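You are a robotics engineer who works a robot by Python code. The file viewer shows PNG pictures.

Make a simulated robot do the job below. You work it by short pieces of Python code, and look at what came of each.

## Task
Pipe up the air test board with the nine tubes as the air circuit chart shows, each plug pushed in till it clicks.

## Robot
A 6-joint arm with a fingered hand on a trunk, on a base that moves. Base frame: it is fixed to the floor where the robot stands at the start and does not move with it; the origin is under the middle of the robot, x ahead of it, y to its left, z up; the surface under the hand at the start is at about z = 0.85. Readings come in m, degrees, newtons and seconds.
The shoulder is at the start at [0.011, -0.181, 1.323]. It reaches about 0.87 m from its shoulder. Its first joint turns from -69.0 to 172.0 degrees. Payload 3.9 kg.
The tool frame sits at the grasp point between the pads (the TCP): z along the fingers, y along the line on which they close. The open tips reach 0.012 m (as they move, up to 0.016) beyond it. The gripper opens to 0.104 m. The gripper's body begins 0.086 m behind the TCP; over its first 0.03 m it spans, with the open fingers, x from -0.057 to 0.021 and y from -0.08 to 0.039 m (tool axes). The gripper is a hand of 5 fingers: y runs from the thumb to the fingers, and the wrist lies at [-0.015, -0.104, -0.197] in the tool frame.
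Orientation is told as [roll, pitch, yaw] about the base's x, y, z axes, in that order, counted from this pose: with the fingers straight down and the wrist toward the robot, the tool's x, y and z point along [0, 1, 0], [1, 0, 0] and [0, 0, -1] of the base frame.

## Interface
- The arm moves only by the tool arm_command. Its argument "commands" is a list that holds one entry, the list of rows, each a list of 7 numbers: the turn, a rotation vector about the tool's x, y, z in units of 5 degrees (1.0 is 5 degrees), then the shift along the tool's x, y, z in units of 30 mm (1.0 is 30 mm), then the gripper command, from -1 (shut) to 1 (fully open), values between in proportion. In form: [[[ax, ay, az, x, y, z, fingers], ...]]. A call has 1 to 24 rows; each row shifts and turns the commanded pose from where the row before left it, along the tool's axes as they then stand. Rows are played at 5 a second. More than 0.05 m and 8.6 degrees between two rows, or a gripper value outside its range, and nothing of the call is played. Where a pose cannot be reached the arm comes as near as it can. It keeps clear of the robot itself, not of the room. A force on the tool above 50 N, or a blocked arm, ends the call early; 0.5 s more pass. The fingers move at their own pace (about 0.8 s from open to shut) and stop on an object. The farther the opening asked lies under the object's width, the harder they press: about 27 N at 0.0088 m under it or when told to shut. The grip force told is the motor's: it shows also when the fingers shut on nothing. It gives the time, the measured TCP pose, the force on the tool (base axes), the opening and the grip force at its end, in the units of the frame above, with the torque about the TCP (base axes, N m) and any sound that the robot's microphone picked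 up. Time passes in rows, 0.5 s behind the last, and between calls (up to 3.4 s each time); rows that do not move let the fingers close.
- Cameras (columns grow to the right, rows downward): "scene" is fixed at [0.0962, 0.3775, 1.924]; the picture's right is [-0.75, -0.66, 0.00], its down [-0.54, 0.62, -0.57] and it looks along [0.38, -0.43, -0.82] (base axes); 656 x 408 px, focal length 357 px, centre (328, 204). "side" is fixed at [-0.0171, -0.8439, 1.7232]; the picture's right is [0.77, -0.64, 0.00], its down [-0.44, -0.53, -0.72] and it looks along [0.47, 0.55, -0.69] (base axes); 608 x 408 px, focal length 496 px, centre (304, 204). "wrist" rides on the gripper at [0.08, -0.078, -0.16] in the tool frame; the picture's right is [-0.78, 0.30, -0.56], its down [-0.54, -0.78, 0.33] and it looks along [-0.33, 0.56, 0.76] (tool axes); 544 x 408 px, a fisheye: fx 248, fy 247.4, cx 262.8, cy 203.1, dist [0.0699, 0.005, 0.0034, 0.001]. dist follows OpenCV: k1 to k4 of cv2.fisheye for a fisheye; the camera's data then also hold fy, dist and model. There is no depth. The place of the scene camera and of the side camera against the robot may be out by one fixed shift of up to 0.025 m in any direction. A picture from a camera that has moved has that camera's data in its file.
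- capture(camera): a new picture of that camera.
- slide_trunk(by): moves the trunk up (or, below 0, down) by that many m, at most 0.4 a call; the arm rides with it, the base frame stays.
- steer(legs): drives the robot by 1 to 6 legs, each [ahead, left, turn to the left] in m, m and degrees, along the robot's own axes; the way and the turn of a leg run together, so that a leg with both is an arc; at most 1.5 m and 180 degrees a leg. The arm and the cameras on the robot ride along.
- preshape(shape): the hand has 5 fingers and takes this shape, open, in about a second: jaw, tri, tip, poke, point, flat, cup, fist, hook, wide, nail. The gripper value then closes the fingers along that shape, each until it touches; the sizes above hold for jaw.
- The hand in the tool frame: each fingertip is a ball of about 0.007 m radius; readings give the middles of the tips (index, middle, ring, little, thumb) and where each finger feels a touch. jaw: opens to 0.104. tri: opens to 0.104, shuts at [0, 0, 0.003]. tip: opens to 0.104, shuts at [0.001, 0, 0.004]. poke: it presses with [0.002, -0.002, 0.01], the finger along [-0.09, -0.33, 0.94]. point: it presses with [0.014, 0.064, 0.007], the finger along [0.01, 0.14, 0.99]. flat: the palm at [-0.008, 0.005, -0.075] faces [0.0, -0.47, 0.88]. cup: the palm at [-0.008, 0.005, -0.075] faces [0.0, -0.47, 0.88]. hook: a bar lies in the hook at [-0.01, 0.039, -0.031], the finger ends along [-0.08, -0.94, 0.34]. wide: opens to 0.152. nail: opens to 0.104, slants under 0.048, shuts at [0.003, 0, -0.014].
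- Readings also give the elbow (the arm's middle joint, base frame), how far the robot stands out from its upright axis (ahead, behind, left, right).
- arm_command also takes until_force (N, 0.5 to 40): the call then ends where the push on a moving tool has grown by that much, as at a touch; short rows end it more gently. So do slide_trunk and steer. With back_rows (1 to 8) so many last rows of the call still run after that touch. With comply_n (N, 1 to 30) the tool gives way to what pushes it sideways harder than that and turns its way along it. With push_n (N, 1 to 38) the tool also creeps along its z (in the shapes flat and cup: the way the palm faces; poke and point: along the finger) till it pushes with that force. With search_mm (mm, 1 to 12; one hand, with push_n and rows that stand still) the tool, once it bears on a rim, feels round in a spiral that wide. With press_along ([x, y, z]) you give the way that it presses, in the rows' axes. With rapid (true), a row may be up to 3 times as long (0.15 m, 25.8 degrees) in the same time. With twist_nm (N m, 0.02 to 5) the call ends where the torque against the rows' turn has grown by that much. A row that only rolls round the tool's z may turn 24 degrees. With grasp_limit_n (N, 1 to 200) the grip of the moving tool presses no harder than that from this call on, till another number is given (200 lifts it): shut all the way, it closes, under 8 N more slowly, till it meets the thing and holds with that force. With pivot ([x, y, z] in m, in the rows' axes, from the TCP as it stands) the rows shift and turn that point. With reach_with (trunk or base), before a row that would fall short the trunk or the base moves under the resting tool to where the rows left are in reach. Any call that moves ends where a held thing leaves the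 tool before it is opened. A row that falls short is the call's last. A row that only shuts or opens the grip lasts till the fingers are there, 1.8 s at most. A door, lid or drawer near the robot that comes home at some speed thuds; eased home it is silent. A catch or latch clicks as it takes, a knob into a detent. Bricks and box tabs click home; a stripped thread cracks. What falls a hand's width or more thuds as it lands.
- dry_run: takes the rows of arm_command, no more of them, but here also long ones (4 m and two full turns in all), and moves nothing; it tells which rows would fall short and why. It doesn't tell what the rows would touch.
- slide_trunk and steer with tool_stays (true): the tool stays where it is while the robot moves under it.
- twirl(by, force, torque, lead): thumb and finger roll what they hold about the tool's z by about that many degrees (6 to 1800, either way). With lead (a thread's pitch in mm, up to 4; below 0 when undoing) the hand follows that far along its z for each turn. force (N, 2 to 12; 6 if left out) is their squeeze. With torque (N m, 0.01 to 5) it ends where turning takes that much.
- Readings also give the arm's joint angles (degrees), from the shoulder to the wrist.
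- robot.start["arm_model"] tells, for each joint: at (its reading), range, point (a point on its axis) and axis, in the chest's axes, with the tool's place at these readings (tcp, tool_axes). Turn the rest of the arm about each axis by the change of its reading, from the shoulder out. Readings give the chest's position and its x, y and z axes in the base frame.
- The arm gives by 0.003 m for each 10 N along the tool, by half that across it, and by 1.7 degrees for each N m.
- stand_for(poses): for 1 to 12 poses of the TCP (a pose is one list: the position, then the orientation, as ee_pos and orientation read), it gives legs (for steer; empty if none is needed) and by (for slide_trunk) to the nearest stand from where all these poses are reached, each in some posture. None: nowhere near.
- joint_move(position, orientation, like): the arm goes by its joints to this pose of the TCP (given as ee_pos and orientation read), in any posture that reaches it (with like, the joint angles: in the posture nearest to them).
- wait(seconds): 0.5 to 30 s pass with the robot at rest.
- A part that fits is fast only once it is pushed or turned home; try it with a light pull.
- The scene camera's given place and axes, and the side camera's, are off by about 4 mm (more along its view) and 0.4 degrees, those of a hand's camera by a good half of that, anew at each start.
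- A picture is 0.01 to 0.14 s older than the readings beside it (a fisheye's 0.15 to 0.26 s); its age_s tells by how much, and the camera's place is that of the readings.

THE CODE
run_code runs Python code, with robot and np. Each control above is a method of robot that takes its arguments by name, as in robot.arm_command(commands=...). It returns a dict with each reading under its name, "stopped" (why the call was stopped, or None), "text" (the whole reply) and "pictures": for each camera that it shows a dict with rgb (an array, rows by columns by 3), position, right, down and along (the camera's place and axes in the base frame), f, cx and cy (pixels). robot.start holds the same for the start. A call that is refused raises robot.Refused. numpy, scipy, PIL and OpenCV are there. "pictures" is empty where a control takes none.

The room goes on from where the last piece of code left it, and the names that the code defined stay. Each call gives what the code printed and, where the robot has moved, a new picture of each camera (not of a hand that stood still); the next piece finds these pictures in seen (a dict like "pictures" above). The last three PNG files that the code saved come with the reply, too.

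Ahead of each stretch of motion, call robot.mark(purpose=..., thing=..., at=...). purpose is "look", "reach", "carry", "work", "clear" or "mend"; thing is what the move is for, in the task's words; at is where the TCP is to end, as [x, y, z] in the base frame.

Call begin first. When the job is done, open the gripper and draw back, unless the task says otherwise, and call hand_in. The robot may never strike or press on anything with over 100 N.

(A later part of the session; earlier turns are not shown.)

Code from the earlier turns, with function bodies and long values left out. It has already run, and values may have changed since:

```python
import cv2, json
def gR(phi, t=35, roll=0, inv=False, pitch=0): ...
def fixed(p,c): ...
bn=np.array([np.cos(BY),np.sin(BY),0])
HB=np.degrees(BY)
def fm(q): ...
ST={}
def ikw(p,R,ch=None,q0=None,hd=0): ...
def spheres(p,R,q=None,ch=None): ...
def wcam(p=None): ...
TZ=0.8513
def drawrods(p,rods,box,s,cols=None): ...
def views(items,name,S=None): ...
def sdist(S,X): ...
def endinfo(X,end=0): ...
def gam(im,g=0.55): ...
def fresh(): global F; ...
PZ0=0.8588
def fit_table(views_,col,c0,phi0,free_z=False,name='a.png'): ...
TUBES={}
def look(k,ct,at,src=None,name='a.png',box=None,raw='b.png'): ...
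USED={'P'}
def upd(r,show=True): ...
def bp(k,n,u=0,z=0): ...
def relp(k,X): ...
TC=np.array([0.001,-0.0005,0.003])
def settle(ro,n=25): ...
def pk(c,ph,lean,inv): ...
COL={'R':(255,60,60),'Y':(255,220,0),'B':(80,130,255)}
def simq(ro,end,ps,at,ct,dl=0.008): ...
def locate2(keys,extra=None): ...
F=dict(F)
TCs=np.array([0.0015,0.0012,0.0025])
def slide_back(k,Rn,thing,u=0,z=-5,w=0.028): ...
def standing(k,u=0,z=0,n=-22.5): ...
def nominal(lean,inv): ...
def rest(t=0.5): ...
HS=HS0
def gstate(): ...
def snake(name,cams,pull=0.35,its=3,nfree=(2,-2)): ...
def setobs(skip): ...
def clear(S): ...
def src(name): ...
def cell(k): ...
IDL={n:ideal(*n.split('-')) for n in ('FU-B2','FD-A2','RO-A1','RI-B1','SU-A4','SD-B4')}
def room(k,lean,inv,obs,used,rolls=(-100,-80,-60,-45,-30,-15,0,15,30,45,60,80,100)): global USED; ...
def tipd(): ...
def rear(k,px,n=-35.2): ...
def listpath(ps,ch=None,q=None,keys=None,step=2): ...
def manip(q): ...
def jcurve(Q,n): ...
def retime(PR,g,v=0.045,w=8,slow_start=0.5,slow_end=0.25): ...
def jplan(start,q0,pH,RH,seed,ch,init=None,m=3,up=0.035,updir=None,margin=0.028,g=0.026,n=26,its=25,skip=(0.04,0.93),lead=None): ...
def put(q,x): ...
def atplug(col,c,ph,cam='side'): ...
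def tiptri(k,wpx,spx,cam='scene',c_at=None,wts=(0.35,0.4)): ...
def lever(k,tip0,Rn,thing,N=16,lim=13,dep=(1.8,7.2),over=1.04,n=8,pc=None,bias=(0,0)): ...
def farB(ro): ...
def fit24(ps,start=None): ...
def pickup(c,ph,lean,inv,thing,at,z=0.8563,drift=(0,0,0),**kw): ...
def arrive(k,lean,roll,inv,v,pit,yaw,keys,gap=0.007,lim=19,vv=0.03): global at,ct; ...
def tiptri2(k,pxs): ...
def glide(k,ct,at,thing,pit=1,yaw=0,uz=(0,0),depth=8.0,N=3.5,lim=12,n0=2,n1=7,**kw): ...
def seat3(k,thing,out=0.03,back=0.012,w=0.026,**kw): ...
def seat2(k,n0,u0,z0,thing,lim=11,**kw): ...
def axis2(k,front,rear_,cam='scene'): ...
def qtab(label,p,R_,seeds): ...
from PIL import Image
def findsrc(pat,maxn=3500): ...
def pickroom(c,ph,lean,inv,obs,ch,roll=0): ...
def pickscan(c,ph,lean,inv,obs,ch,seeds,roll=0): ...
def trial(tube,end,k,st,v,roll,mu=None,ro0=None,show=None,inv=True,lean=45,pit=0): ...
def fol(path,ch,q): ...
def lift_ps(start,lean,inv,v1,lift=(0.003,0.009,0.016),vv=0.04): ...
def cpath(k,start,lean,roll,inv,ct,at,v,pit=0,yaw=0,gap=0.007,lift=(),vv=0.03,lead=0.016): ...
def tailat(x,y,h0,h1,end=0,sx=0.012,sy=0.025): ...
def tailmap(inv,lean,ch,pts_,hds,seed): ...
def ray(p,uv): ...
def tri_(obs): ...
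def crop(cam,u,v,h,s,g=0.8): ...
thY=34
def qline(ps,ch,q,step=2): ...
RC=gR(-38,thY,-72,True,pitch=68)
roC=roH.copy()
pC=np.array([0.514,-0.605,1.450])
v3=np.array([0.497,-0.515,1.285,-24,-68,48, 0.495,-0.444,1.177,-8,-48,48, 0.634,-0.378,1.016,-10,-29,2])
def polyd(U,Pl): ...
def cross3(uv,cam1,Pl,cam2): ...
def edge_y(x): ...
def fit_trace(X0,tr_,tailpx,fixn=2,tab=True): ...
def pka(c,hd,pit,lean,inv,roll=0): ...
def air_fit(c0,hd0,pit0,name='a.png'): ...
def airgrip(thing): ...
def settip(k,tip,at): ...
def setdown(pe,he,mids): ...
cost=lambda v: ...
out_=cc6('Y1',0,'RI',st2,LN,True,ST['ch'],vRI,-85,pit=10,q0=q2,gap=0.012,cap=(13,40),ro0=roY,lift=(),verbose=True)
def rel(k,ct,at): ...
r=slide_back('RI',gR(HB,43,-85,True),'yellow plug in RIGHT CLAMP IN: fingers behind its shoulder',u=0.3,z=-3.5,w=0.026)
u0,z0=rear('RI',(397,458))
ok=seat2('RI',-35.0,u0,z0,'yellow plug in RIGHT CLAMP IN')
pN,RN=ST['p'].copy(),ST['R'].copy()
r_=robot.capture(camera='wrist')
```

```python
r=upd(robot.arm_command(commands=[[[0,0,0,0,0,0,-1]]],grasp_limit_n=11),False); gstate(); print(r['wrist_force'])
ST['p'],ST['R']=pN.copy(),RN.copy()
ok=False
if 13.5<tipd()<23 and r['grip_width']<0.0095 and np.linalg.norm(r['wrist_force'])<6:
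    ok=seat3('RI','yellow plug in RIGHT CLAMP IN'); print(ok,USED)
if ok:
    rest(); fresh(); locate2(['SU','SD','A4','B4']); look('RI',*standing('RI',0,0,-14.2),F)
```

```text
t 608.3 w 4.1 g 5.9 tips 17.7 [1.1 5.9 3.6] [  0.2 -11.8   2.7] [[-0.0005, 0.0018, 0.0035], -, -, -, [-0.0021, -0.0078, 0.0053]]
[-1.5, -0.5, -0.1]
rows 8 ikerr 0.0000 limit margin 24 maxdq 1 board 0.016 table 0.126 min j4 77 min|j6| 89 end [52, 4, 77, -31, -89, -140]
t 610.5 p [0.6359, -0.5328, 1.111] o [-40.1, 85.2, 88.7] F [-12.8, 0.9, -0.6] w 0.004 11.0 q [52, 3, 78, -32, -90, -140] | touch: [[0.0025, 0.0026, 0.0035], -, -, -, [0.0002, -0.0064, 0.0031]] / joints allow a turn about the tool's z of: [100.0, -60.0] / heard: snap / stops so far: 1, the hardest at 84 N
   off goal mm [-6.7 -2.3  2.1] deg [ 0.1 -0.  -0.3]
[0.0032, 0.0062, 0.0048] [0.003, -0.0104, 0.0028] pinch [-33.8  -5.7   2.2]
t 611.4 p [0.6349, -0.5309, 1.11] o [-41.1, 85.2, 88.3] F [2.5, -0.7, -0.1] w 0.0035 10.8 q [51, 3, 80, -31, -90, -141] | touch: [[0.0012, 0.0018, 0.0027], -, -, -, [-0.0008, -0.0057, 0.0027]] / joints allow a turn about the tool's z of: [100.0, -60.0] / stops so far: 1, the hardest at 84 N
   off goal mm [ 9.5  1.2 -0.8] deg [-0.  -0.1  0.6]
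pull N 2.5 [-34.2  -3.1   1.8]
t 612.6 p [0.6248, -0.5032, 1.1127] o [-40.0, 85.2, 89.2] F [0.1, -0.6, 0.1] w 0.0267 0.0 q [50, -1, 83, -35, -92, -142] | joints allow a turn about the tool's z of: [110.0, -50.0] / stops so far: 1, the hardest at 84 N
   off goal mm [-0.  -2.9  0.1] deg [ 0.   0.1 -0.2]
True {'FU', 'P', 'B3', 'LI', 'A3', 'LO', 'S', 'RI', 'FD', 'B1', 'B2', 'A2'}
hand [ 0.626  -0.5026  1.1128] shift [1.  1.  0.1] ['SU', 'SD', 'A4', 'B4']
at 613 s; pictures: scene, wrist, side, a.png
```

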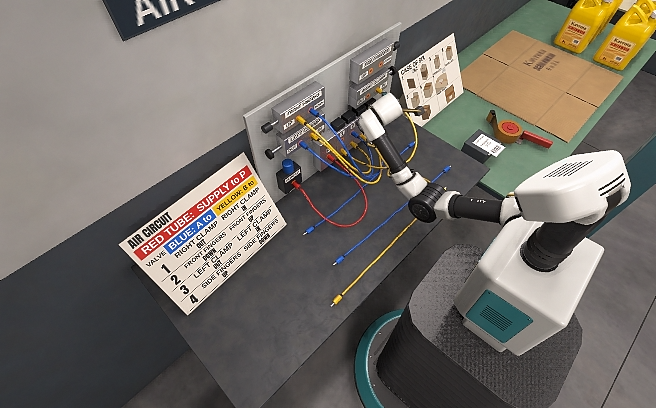

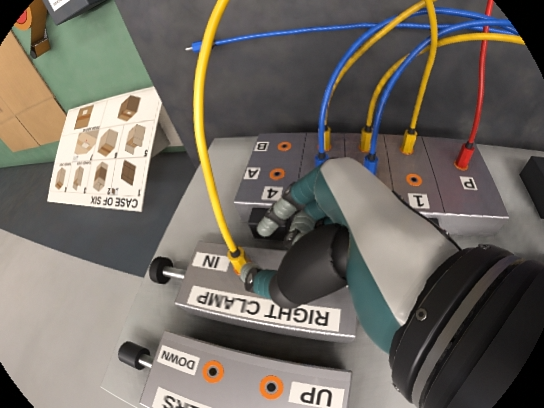

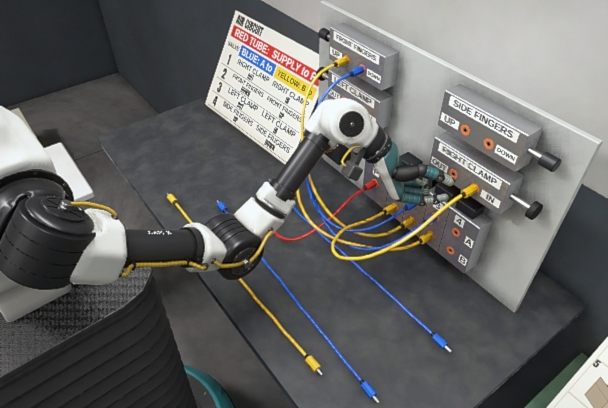

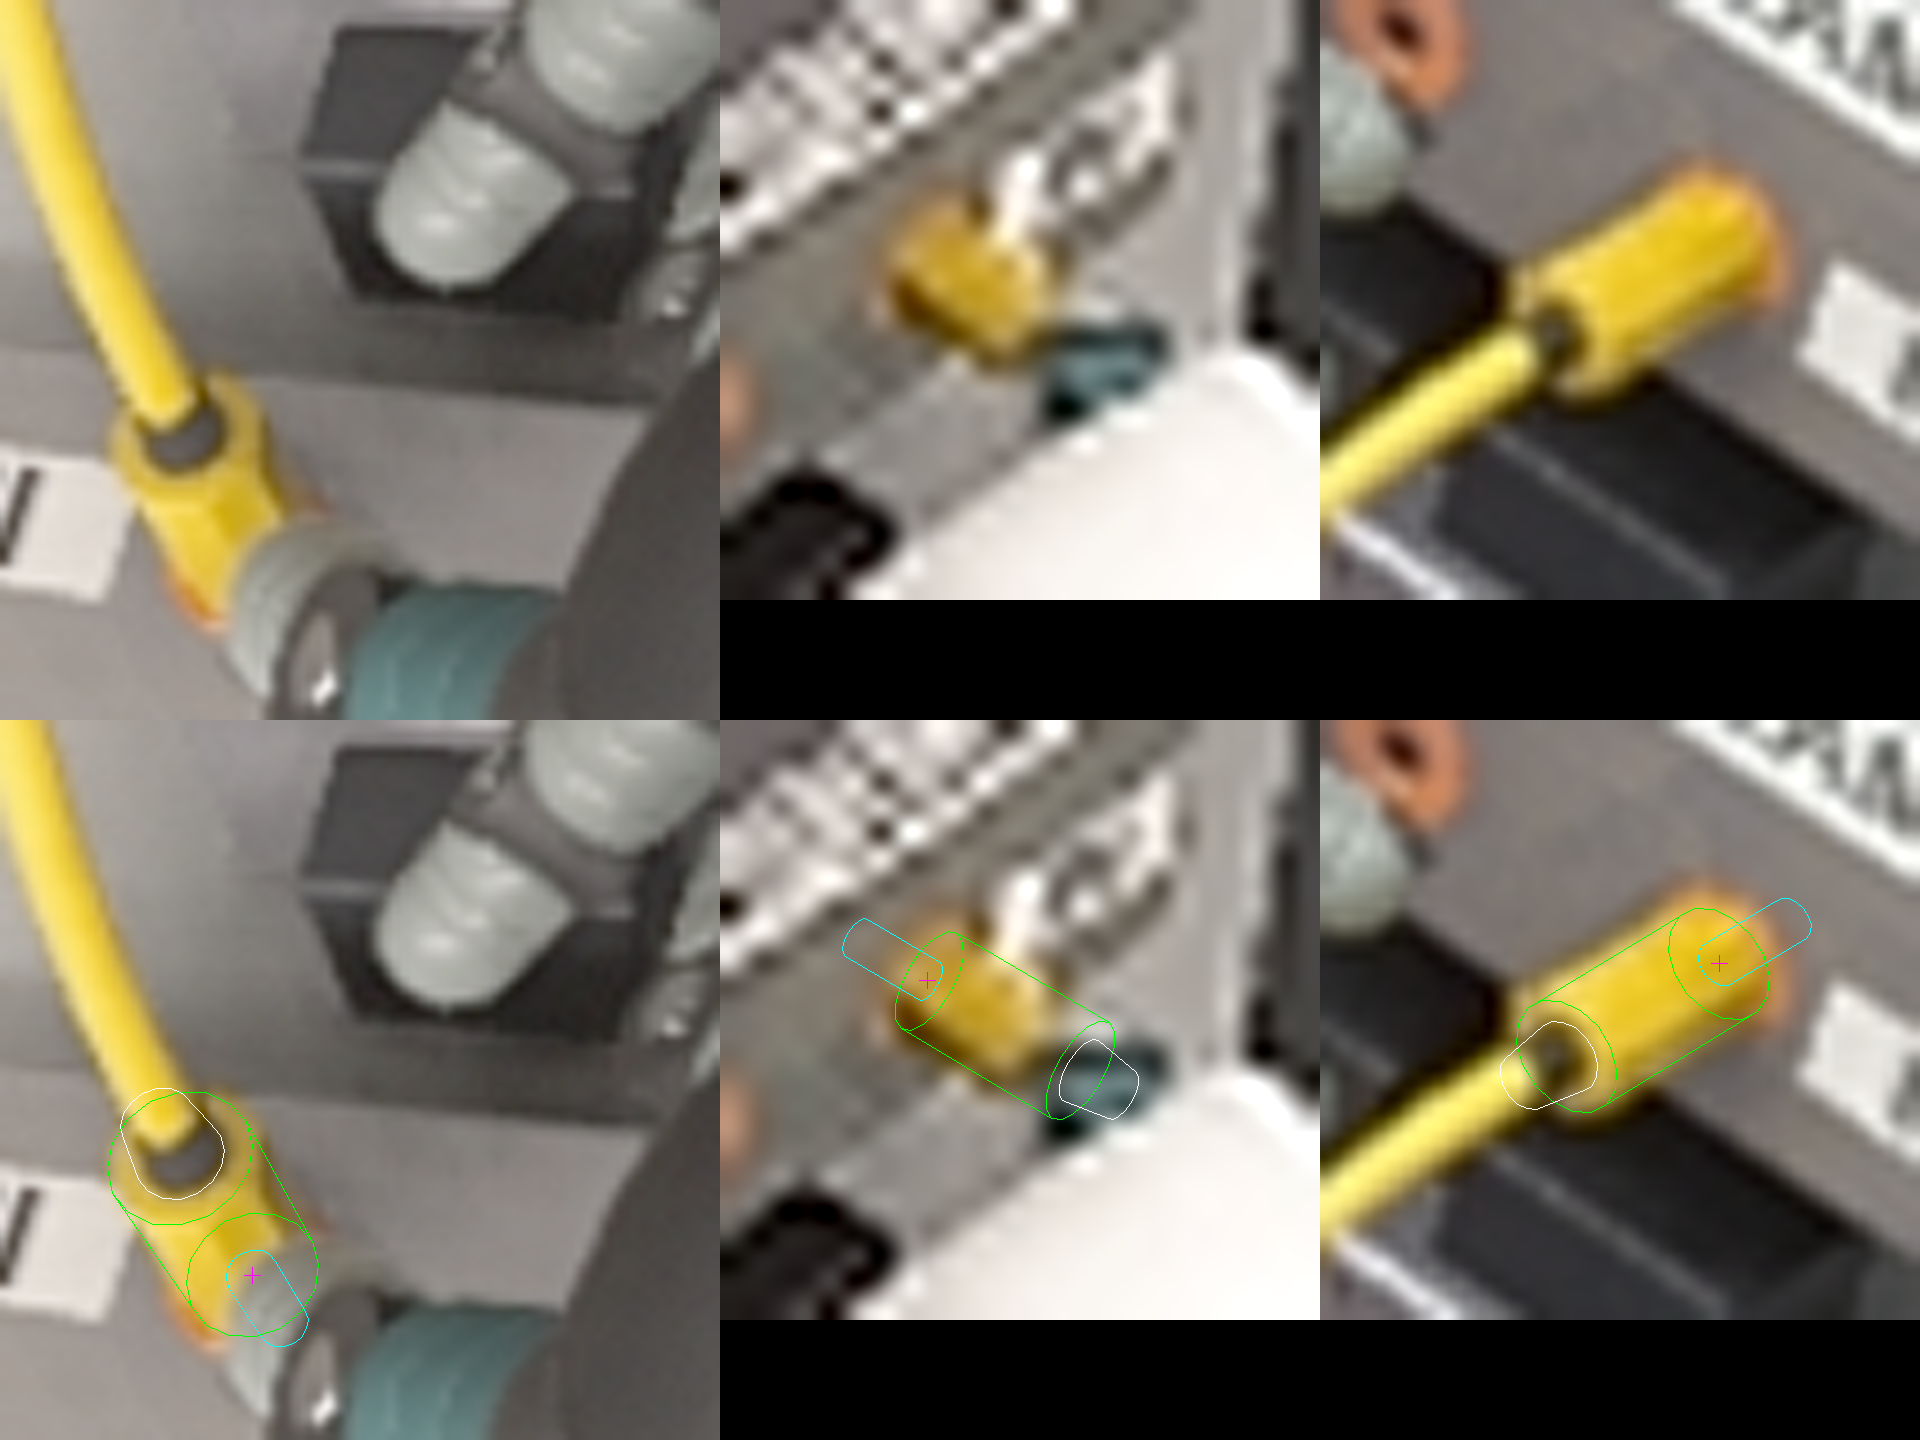

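```python
sc_,sd_=fixed(F['scene'],'scene'),fixed(F['side'],'side'); wc=wcam(F['wrist'])
roN=out_[1].copy() if hasattr(out_[1],'X') else None
print([type(o) for o in out_])
ro=TUBES['Y1']; ro.X=roN.X.copy(); ro.hold(0,bp('RI',-13.9),bn); settle(ro)
TUBES['Y1'].X=snake('Y1',[sc_,sd_,wc]); print(TUBES['Y1'].X.round(3),TUBES['Y1'].fix.keys())
ims=[drawrods(sd_,[TUBES[k].X for k in ('Y1','B2','Y2','B1')],(250,130,500,380),3),drawrods(sc_,[TUBES[k].X for k in ('Y1','B2','Y2','B1')],(270,70,520,320),3)]
Image.fromarray(np.hstack(ims)).save('a.png')
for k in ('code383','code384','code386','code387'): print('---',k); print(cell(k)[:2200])
```

```text
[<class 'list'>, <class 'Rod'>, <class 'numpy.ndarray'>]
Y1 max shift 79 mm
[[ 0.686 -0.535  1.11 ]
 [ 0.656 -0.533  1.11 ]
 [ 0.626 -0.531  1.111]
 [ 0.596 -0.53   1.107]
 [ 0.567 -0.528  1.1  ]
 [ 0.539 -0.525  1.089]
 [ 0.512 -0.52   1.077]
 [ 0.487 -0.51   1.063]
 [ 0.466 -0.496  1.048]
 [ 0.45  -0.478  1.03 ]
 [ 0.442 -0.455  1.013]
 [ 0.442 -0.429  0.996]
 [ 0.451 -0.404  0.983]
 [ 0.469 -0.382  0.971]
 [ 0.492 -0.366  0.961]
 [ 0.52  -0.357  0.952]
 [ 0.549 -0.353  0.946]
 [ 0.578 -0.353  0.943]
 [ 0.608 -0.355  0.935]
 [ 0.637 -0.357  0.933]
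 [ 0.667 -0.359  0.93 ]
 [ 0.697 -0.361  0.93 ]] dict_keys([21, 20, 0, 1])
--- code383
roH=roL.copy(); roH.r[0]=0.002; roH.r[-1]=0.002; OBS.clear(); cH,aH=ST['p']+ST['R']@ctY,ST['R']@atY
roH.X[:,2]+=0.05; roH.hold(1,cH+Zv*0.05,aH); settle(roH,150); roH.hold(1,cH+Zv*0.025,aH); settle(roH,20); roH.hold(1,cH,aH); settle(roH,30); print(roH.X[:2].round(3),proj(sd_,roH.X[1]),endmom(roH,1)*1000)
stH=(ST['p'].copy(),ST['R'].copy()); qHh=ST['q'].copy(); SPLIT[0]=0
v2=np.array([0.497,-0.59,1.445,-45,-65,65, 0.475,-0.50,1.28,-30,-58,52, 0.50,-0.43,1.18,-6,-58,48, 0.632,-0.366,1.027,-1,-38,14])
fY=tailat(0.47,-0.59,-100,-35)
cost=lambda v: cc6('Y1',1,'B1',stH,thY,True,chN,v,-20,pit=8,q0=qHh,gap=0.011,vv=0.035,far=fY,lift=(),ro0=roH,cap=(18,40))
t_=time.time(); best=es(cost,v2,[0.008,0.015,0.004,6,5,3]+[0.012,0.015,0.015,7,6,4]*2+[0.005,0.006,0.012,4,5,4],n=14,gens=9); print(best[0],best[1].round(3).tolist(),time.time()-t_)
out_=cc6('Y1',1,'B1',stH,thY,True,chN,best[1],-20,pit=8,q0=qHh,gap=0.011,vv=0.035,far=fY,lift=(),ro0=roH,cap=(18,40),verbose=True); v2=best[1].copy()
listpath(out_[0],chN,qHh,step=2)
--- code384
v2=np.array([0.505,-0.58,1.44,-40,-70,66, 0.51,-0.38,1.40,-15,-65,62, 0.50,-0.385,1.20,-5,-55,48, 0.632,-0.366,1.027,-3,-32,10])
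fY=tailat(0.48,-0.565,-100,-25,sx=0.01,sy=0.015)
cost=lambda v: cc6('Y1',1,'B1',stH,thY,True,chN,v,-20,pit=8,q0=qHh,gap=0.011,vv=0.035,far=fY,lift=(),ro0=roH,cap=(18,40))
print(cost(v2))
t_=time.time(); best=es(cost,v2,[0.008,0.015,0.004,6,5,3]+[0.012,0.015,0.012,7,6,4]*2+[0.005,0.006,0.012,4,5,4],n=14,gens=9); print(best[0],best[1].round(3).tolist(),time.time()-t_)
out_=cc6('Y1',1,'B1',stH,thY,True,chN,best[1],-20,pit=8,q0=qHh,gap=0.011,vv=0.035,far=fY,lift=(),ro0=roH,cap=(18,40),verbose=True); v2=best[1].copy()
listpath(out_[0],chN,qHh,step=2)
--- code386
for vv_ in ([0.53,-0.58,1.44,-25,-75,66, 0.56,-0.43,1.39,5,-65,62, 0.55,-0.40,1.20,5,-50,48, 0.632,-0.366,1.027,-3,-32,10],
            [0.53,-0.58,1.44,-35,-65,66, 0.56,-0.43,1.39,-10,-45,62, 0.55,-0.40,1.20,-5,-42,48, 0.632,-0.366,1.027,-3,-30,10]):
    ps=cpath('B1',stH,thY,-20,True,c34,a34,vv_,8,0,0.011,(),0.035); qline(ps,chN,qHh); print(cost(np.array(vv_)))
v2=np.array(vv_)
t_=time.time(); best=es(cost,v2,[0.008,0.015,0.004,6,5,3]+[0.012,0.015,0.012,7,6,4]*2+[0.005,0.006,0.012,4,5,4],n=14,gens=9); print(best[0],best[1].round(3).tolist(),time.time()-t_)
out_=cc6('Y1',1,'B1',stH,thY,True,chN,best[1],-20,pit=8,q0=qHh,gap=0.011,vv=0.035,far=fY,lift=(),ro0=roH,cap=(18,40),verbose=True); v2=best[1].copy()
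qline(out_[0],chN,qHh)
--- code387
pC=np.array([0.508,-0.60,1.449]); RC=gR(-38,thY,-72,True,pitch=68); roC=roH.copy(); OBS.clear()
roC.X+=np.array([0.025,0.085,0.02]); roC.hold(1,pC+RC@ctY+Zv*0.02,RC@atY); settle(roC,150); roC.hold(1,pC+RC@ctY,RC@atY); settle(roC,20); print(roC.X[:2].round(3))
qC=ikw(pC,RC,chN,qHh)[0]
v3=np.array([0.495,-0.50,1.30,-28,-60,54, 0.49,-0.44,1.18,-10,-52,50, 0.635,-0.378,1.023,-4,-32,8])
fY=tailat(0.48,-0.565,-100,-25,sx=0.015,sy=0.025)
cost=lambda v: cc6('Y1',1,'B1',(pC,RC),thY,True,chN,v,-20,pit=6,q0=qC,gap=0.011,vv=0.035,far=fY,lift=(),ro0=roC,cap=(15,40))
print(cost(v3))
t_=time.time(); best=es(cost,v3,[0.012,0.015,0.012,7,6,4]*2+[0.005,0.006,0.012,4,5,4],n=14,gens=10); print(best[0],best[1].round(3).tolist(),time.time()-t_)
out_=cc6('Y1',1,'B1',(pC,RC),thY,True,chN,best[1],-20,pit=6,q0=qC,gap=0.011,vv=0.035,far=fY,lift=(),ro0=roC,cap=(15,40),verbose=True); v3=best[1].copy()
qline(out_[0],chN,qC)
at 613 s; pictures: a.png
```

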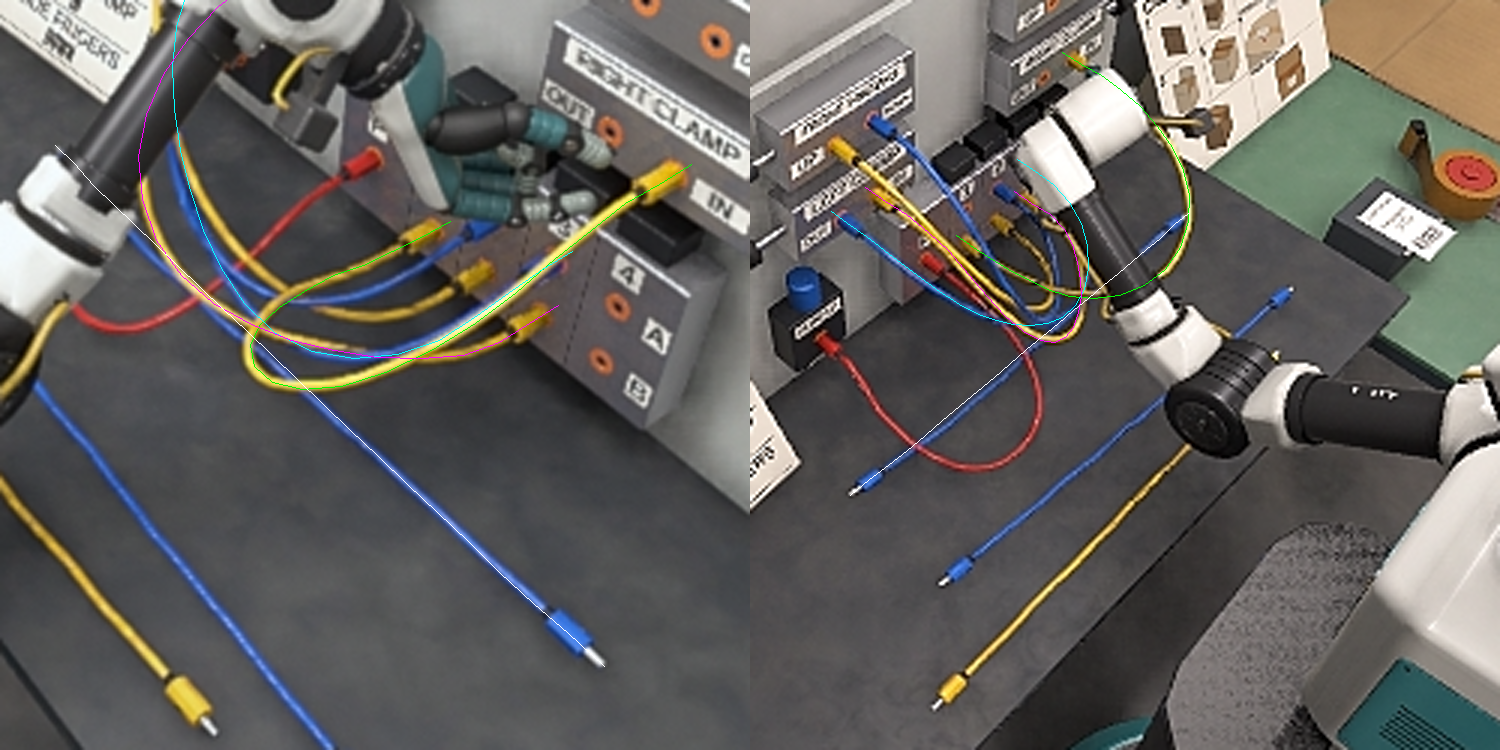

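```python
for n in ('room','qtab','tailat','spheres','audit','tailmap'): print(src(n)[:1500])
cB,phB=fit_table([sd_,sc_],'b',(0.5284,-0.6259),-93,name='b.png')
```

```text
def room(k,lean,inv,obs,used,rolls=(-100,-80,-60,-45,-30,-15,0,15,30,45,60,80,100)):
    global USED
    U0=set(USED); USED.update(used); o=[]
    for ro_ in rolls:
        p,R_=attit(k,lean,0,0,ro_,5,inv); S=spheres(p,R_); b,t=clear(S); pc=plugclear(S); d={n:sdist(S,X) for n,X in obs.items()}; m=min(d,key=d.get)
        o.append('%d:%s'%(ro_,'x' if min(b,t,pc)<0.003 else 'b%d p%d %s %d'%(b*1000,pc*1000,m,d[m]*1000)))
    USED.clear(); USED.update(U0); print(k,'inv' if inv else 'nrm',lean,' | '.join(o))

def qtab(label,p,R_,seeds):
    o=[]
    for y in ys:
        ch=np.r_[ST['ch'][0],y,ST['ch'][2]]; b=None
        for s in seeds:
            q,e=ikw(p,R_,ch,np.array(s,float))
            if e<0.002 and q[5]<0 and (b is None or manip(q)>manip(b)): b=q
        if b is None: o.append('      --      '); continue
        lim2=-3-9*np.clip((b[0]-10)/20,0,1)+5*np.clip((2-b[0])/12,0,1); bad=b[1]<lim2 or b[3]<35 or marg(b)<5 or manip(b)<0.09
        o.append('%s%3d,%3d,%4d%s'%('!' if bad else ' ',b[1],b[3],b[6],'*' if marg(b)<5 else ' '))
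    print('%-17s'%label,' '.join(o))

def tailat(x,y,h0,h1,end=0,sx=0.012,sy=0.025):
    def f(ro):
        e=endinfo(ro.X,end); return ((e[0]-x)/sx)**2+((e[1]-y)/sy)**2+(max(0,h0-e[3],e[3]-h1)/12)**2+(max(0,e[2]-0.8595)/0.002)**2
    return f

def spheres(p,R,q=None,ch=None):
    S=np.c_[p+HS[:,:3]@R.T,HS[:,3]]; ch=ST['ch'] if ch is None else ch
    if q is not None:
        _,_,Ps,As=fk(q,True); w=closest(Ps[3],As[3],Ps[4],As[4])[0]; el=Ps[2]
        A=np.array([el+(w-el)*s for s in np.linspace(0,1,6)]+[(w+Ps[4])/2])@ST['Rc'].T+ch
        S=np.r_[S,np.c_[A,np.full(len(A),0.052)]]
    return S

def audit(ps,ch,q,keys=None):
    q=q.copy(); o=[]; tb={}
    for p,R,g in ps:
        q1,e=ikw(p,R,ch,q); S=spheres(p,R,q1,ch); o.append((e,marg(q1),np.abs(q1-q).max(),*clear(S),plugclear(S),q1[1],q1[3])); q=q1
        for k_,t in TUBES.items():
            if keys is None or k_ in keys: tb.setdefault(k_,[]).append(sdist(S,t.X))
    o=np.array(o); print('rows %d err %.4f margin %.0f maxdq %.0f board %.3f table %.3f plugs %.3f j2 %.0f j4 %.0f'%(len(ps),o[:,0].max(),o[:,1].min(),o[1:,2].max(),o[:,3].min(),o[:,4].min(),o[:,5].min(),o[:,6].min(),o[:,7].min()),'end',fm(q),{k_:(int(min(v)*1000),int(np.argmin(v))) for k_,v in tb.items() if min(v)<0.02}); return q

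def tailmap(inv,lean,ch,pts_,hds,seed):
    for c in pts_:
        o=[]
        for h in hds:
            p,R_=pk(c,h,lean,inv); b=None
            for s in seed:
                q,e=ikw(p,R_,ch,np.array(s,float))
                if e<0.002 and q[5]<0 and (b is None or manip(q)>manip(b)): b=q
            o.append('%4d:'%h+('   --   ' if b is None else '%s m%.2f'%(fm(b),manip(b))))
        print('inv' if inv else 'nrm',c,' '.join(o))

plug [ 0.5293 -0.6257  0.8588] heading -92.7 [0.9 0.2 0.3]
at 613 s; pictures: b.png
```

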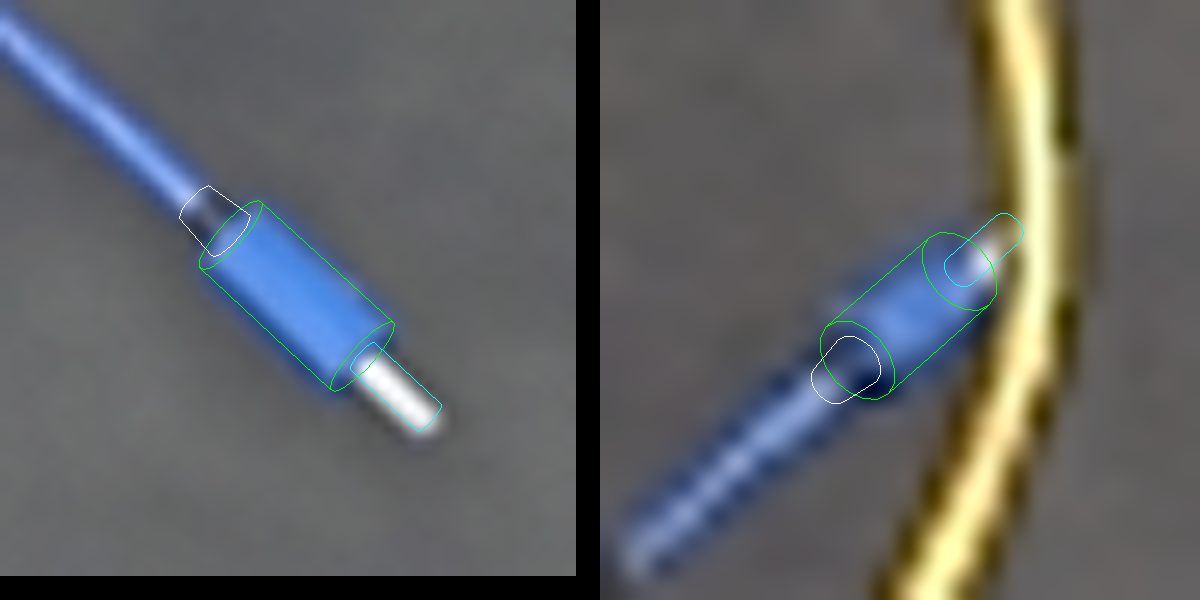

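```python
cB=np.array([0.5285,-0.6259,PZ0]); phB=-93
INST=['R','Y2','B2','Y3','B3','Y1']
def dall(S): 
    d={k:sdist(S,TUBES[k].X) for k in INST}; m=min(d,key=d.get); return '%s %d'%(m,d[m]*1000)
seeds=[np.array(s,float) for s in ([-10,56,0,102,41,-29,-44],[10,30,0,100,-30,-40,-100],[20,40,0,90,-60,-50,60],[20,40,0,90,20,-70,140],[-20,60,0,90,80,-50,-100])]
print(ST['q'])
def bestq(p,R_):
    b=None
    for s in seeds:
        s=put(ST['q'],s[[0,1,3,4,5,6]]); q,e=ikw(p,R_,ST['ch'],s)
        if e<0.002 and q[5]<0 and (b is None or manip(q)>manip(b)): b=q
    return b
for inv in (True,False):
  for le in (20,30,40,46,52,60):
    for rl in (0,-12,12):
        R_=gR(phB,le,rl,inv); p=np.r_[cB[:2],0.8575]-R_@TC; q=bestq(p,R_)
        if q is None: print(inv,le,rl,'--'); continue
        S=spheres(p,R_,q); print(inv,le,rl,fm(q),'m%.2f'%manip(q),'hand',dall(spheres(p,R_)),'arm',dall(S),'board %.3f table %.3f'%clear(S))
```

```text
[  49.8   -0.5    0.    83.2  -35.   -92.1 -141.6]
True 20 0 [21, 33, 86, 15, -67, -5] m0.38 hand Y1 21 arm Y1 -22 board 0.099 table 0.012
True 20 -12 [32, 29, 76, 12, -79, -14] m0.34 hand Y1 8 arm Y1 -48 board 0.087 table 0.007
True 20 12 [11, 36, 91, 13, -52, 5] m0.39 hand Y1 34 arm Y1 15 board 0.112 table 0.017
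True 30 0 [20, 28, 86, 1, -66, -7] m0.40 hand Y1 0 arm Y1 -37 board 0.096 table 0.011
True 30 -12 [30, 25, 77, 0, -77, -16] m0.37 hand Y1 -20 arm Y1 -44 board 0.085 table 0.006
True 30 12 [12, 30, 90, -3, -52, 5] m0.41 hand Y1 28 arm Y1 4 board 0.109 table 0.015
True 40 0 [20, 23, 84, -13, -63, -8] m0.41 hand Y1 -18 arm Y1 -32 board 0.095 table 0.010
True 40 -12 [28, 21, 77, -12, -73, -18] m0.39 hand Y1 -39 arm Y1 -39 board 0.085 table 0.005
True 40 12 [12, 25, 87, -19, -51, 5] m0.37 hand Y1 11 arm Y1 5 board 0.106 table 0.012
True 46 0 [19, 21, 83, -21, -60, -8] m0.39 hand Y1 -23 arm Y1 -28 board 0.095 table 0.009
True 46 -12 [26, 19, 77, -19, -70, -19] m0.39 hand Y1 -38 arm Y1 -38 board 0.085 table 0.004
True 46 12 [13, 22, 85, -28, -49, 7] m0.34 hand Y1 5 arm Y1 5 board 0.105 table 0.010
True 52 0 [19, 19, 80, -30, -57, -7] m0.36 hand Y1 -24 arm Y1 -24 board 0.095 table 0.007
True 52 -12 [25, 17, 76, -26, -66, -19] m0.38 hand Y1 -32 arm Y1 -32 board 0.085 table 0.003
True 52 12 [13, 20, 81, -39, -47, 10] m0.31 hand Y1 5 arm Y1 5 board 0.103 table 0.004
True 60 0 [18, 17, 76, -42, -53, -4] m0.33 hand Y1 -16 arm Y1 -16 board 0.095 table -0.004
True 60 -12 [23, 15, 74, -36, -62, -18] m0.36 hand Y1 -26 arm Y1 -26 board 0.085 table 0.001
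True 60 12 [14, 18, 76, -53, -46, 16] m0.28 hand Y1 10 arm Y1 10 board 0.102 table -0.020
False 20 0 --
False 20 -12 --
False 20 12 --
False 30 0 --
False 30 -12 --
False 30 12 --
False 40 0 --
False 40 -12 --
False 40 12 --
False 46 0 --
False 46 -12 --
False 46 12 --
False 52 0 --
False 52 -12 --
False 52 12 --
False 60 0 --
False 60 -12 --
False 60 12 --
at 613 s; pictures: none, as the robot has not moved
```

```python
obs={k:TUBES[k].X for k in INST}
room('A1',40,True,obs,[],rolls=(-60,-45,-35,-25,-15,0,15,30))
room('RO',40,True,obs,['A1'],rolls=(-100,-85,-70,-60,-45,-30,0,30,60,85))
room('RO',34,False,obs,['A1'],rolls=(-100,-85,-70,-60,-45,-30,0,30,60,85))
room('B4',42,True,obs,['A1','RO'],rolls=(-30,-15,0,10,20,30,45,60,80))
room('A4',42,True,obs,['A1','RO','B4'],rolls=(-30,-15,0,10,20,30,45,60,80))
print(TUBES['B1'].mu,TUBES['B1'].r,TUBES['B1'].w, TUBES['B1'].X[[0,1,-2,-1]])
print(IDL.keys())
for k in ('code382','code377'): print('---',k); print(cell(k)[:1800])
views([(TUBES[k].X,COL[k[0]]) for k in TUBES],'a.png',spheres(*pk(cB,phB,46,True),bestq(*pk(cB,phB,46,True))))
```

```text
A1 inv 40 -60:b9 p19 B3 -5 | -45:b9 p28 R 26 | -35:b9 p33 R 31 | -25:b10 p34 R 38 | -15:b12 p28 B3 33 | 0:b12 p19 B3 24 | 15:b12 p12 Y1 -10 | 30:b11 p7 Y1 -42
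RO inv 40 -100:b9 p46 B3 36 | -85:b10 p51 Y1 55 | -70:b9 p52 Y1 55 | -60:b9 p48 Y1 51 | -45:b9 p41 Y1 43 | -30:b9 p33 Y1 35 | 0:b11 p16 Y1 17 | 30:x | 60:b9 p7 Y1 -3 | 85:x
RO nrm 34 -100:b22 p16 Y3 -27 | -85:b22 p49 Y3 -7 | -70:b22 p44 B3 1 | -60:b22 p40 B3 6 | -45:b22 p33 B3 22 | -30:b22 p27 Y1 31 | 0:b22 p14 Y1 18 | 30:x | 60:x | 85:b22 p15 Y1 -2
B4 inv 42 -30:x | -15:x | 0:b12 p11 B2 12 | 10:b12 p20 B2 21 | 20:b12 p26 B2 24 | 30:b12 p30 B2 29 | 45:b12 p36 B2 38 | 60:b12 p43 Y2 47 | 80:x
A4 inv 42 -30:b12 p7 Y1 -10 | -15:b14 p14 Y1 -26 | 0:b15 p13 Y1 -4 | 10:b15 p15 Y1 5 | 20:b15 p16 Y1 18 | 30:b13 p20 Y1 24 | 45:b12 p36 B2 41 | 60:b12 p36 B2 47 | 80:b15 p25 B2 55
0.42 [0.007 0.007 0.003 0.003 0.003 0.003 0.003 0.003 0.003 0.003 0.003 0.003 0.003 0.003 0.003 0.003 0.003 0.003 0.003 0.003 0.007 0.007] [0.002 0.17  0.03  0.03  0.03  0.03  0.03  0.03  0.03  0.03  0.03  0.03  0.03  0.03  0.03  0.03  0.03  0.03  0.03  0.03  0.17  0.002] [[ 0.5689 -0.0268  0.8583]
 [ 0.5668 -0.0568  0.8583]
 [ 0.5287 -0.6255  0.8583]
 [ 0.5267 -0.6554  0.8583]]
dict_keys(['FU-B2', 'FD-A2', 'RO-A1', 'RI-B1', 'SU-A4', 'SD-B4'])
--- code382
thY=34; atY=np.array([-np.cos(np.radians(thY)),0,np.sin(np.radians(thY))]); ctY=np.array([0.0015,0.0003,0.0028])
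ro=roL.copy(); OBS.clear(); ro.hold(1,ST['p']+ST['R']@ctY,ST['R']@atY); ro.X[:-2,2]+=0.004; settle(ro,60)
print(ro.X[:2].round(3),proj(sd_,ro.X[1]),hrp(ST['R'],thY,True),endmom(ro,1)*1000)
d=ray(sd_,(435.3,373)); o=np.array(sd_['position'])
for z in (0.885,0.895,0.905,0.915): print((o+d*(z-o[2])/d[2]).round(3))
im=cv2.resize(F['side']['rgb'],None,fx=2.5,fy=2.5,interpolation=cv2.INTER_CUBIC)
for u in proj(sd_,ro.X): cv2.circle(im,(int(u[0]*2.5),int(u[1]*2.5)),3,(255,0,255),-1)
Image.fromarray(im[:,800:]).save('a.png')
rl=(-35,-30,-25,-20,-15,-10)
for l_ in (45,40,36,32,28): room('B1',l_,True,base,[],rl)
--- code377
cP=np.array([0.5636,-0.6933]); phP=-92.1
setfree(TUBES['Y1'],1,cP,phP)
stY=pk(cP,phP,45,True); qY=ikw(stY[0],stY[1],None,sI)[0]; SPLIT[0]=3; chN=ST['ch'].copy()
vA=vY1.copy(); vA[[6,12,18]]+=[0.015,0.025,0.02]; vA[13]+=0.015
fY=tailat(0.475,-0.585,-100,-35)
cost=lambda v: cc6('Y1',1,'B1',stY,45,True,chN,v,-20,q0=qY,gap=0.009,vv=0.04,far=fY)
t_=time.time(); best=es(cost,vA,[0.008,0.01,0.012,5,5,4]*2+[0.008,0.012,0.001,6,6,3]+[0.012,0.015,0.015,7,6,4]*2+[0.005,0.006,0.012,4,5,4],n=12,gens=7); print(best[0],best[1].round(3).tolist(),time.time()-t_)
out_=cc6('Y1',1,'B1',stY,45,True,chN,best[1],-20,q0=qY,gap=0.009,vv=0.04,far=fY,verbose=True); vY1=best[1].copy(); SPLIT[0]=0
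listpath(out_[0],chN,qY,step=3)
at 613 s; pictures: a.png
```

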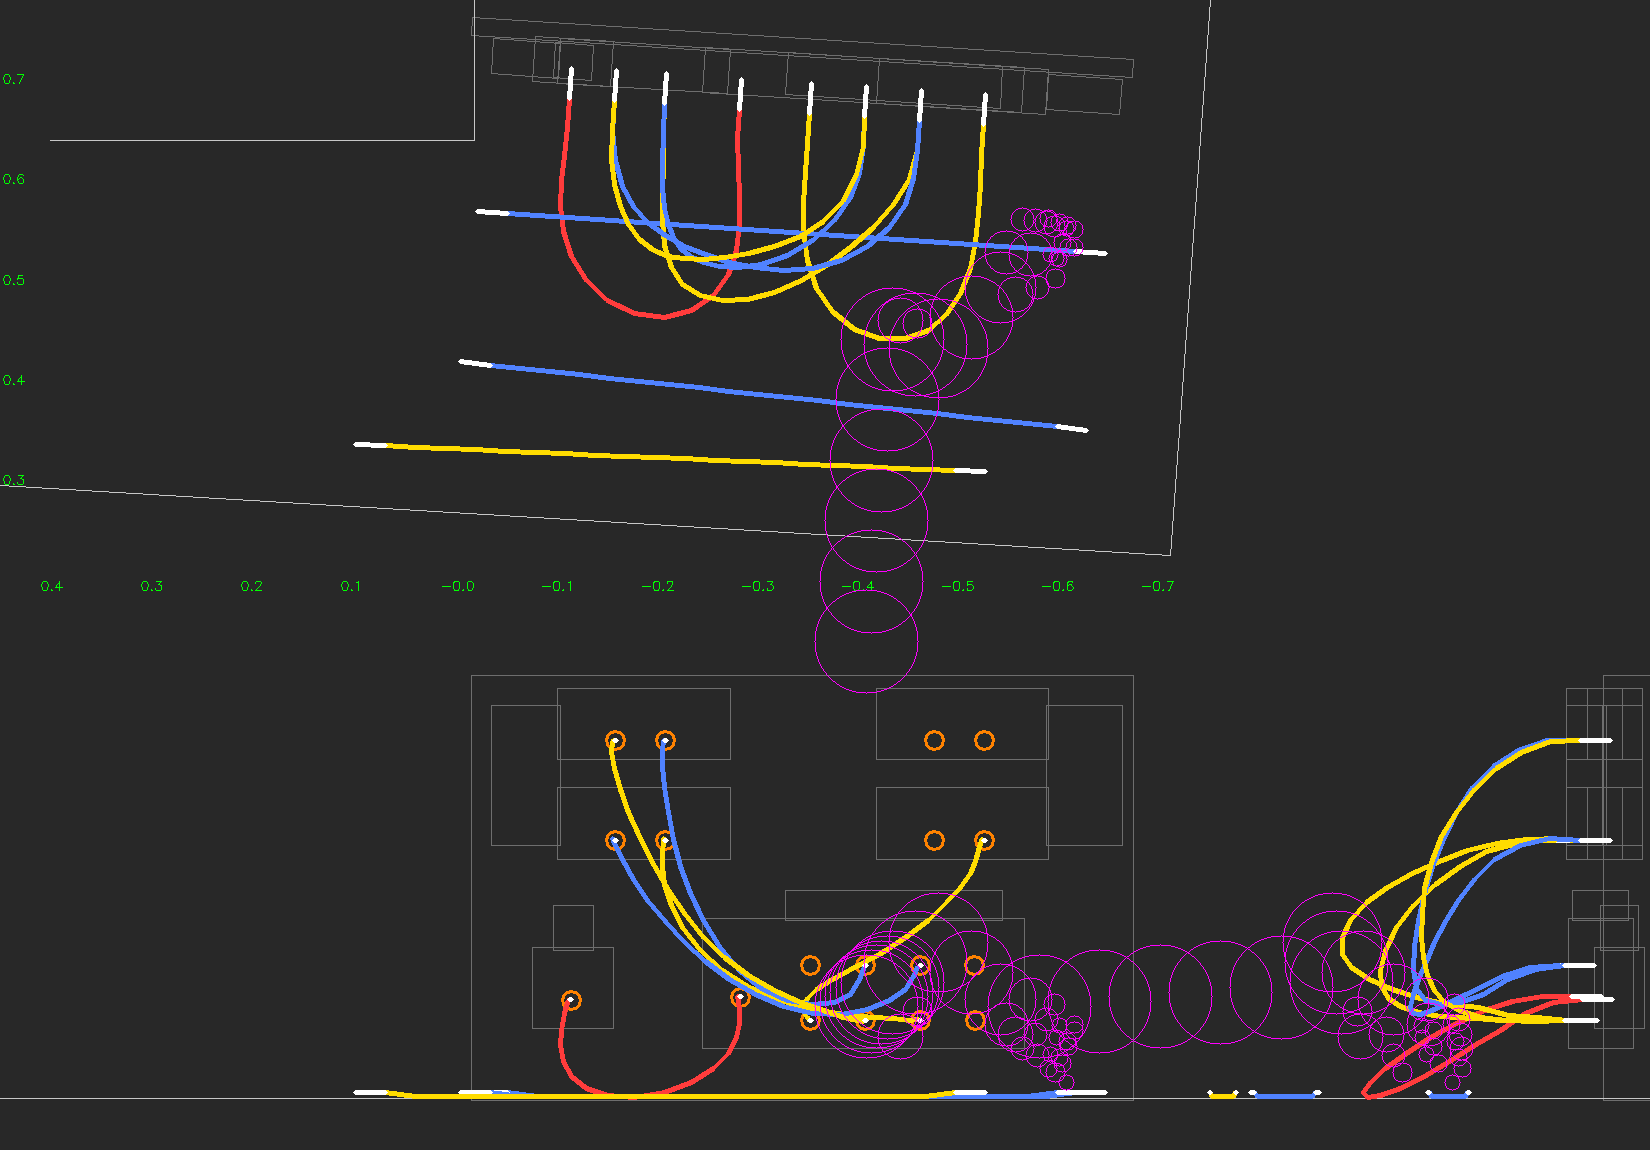

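```python
for le in (46,50,53):
  for dh in (0,6,10,14):
    o=[]
    for rl in (0,3,6):
        R_=gR(phB+dh,le,rl,True); p=np.r_[cB[:2],0.8575]-R_@TC; q=bestq(p,R_); S=spheres(p,R_,q); big=S[S[:,3]>0.012]
        o.append('r%d %s m%.2f tab %d'%(rl,dall(S),manip(q),(big[:,2]-big[:,3]-TZ).min()*1000))
    print(le,dh,' | '.join(o))
print(HS.round(3))
```

```text
46 0 r0 Y1 -28 m0.39 tab 39 | r3 Y1 -20 m0.38 tab 35 | r6 Y1 -11 m0.37 tab 31
46 6 r0 Y1 -18 m0.40 tab 39 | r3 Y1 -9 m0.39 tab 35 | r6 Y1 0 m0.37 tab 31
46 10 r0 Y1 -11 m0.40 tab 39 | r3 Y1 -1 m0.39 tab 35 | r6 Y1 9 m0.37 tab 31
46 14 r0 Y1 -4 m0.40 tab 39 | r3 Y1 6 m0.39 tab 35 | r6 Y1 17 m0.37 tab 31
50 0 r0 Y1 -24 m0.37 tab 27 | r3 Y1 -18 m0.36 tab 23 | r6 Y1 -11 m0.35 tab 19
50 6 r0 Y1 -13 m0.38 tab 27 | r3 Y1 -4 m0.36 tab 23 | r6 Y1 4 m0.35 tab 19
50 10 r0 Y1 -6 m0.38 tab 27 | r3 Y1 3 m0.37 tab 23 | r6 Y1 13 m0.35 tab 19
50 14 r0 Y1 2 m0.38 tab 27 | r3 Y1 12 m0.37 tab 23 | r6 Y1 22 m0.35 tab 19
53 0 r0 Y1 -24 m0.36 tab 18 | r3 Y1 -17 m0.35 tab 14 | r6 Y1 -9 m0.34 tab 9
53 6 r0 Y1 -10 m0.36 tab 18 | r3 Y1 -2 m0.35 tab 14 | r6 Y1 5 m0.33 tab 9
53 10 r0 Y1 -1 m0.36 tab 18 | r3 Y1 7 m0.34 tab 14 | r6 Y1 16 m0.32 tab 9
53 14 r0 Y1 6 m0.36 tab 18 | r3 Y1 16 m0.34 tab 14 | r6 Y1 26 m0.32 tab 9
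[[-0.009 -0.005 -0.042  0.008]
 [-0.025 -0.008 -0.05   0.008]
 [-0.036 -0.009 -0.056  0.008]
 [-0.01   0.008 -0.028  0.009]
 [-0.027  0.004 -0.035  0.009]
 [-0.042  0.004 -0.042  0.009]
 [-0.012  0.028 -0.035  0.009]
 [-0.029  0.026 -0.04   0.009]
 [-0.046  0.022 -0.047  0.009]
 [ 0.008  0.029 -0.068  0.012]
 [-0.012  0.029 -0.068  0.012]
 [-0.03   0.027 -0.07   0.012]
 [-0.047  0.024 -0.075  0.011]
 [ 0.004  0.032 -0.035  0.009]
 [ 0.001  0.022 -0.012  0.008]
 [ 0.    -0.028 -0.025  0.01 ]
 [ 0.    -0.038 -0.05   0.012]
 [ 0.    -0.046 -0.08   0.018]
 [ 0.    -0.005 -0.095  0.022]
 [-0.035 -0.005 -0.095  0.022]
 [-0.015 -0.04  -0.115  0.036]
 [ 0.08  -0.078 -0.16   0.023]
 [ 0.05  -0.08  -0.165  0.015]
 [-0.015 -0.071 -0.153  0.042]
 [-0.015 -0.104 -0.197  0.05 ]]
at 613 s; pictures: none, as the robot has not moved
```

```python
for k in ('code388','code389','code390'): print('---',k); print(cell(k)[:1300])
print(v3.round(3),pC,thY)
ctn,atn=nominal(thY,True)
psO=cpath('B1',(pC,RC),thY,-20,True,ctn,atn,v3,6,0,0.011,(),0.035)
sv=TUBES.pop('Y1'); setobs('none'); TUBES['Y1']=sv
for mu in (0.42,0.3,0.2,0.12):
    r0=roC.copy(); r0.mu=mu; r0.up=0; r0.hard=0
    ro_,tr_,Ms_=simq(r0,1,psO,atn,ctn,dl=0.012); print(mu,ro_.mu,[X[1].round(2).tolist() for X in tr_[::3]],endinfo(ro_.X,0).round(3))
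```

```text
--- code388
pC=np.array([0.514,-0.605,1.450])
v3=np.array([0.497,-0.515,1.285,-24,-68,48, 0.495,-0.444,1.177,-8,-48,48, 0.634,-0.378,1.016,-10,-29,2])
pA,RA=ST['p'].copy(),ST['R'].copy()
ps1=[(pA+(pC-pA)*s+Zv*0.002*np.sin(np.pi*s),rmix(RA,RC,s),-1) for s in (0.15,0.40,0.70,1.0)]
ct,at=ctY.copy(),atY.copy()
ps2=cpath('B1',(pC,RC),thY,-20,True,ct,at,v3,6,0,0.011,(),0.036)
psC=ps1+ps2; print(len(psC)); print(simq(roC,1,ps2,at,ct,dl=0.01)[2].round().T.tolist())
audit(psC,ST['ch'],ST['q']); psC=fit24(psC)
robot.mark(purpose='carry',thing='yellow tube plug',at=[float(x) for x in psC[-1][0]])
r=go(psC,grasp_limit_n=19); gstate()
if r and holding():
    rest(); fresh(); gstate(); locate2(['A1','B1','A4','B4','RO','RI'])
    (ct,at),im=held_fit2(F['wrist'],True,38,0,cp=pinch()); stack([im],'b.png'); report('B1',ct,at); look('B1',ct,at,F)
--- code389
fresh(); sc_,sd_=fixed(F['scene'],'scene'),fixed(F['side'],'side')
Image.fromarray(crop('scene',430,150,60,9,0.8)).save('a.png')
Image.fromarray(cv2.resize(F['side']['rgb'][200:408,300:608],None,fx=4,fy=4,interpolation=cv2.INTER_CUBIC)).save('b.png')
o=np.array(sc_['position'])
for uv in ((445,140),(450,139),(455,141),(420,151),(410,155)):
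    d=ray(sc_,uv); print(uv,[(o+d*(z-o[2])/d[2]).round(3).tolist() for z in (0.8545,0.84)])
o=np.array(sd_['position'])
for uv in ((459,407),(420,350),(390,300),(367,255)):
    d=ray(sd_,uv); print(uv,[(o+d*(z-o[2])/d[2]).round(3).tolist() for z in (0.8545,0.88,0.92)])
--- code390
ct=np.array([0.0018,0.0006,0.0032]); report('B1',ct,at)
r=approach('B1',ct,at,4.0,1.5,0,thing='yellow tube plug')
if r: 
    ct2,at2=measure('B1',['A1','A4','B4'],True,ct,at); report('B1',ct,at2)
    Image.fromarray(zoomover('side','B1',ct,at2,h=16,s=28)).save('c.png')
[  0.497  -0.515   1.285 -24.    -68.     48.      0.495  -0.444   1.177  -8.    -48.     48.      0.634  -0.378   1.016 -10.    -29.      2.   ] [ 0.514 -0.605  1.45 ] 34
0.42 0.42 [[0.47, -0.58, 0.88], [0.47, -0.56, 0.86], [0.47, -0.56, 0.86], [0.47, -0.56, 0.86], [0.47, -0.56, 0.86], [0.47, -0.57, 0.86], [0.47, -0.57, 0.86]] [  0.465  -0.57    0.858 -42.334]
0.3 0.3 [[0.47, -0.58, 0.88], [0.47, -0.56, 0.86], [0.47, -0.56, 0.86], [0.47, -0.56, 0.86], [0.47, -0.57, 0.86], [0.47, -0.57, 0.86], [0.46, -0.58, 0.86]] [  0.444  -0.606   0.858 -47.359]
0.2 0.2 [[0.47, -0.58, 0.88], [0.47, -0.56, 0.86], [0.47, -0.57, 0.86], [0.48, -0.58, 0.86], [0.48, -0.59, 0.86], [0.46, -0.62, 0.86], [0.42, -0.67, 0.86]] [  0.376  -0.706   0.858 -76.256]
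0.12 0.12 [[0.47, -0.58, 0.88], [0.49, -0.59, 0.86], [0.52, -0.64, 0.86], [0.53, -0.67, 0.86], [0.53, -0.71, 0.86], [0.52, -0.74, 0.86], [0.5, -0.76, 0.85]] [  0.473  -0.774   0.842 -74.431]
at 613 s; pictures: none, as the robot has not moved
```

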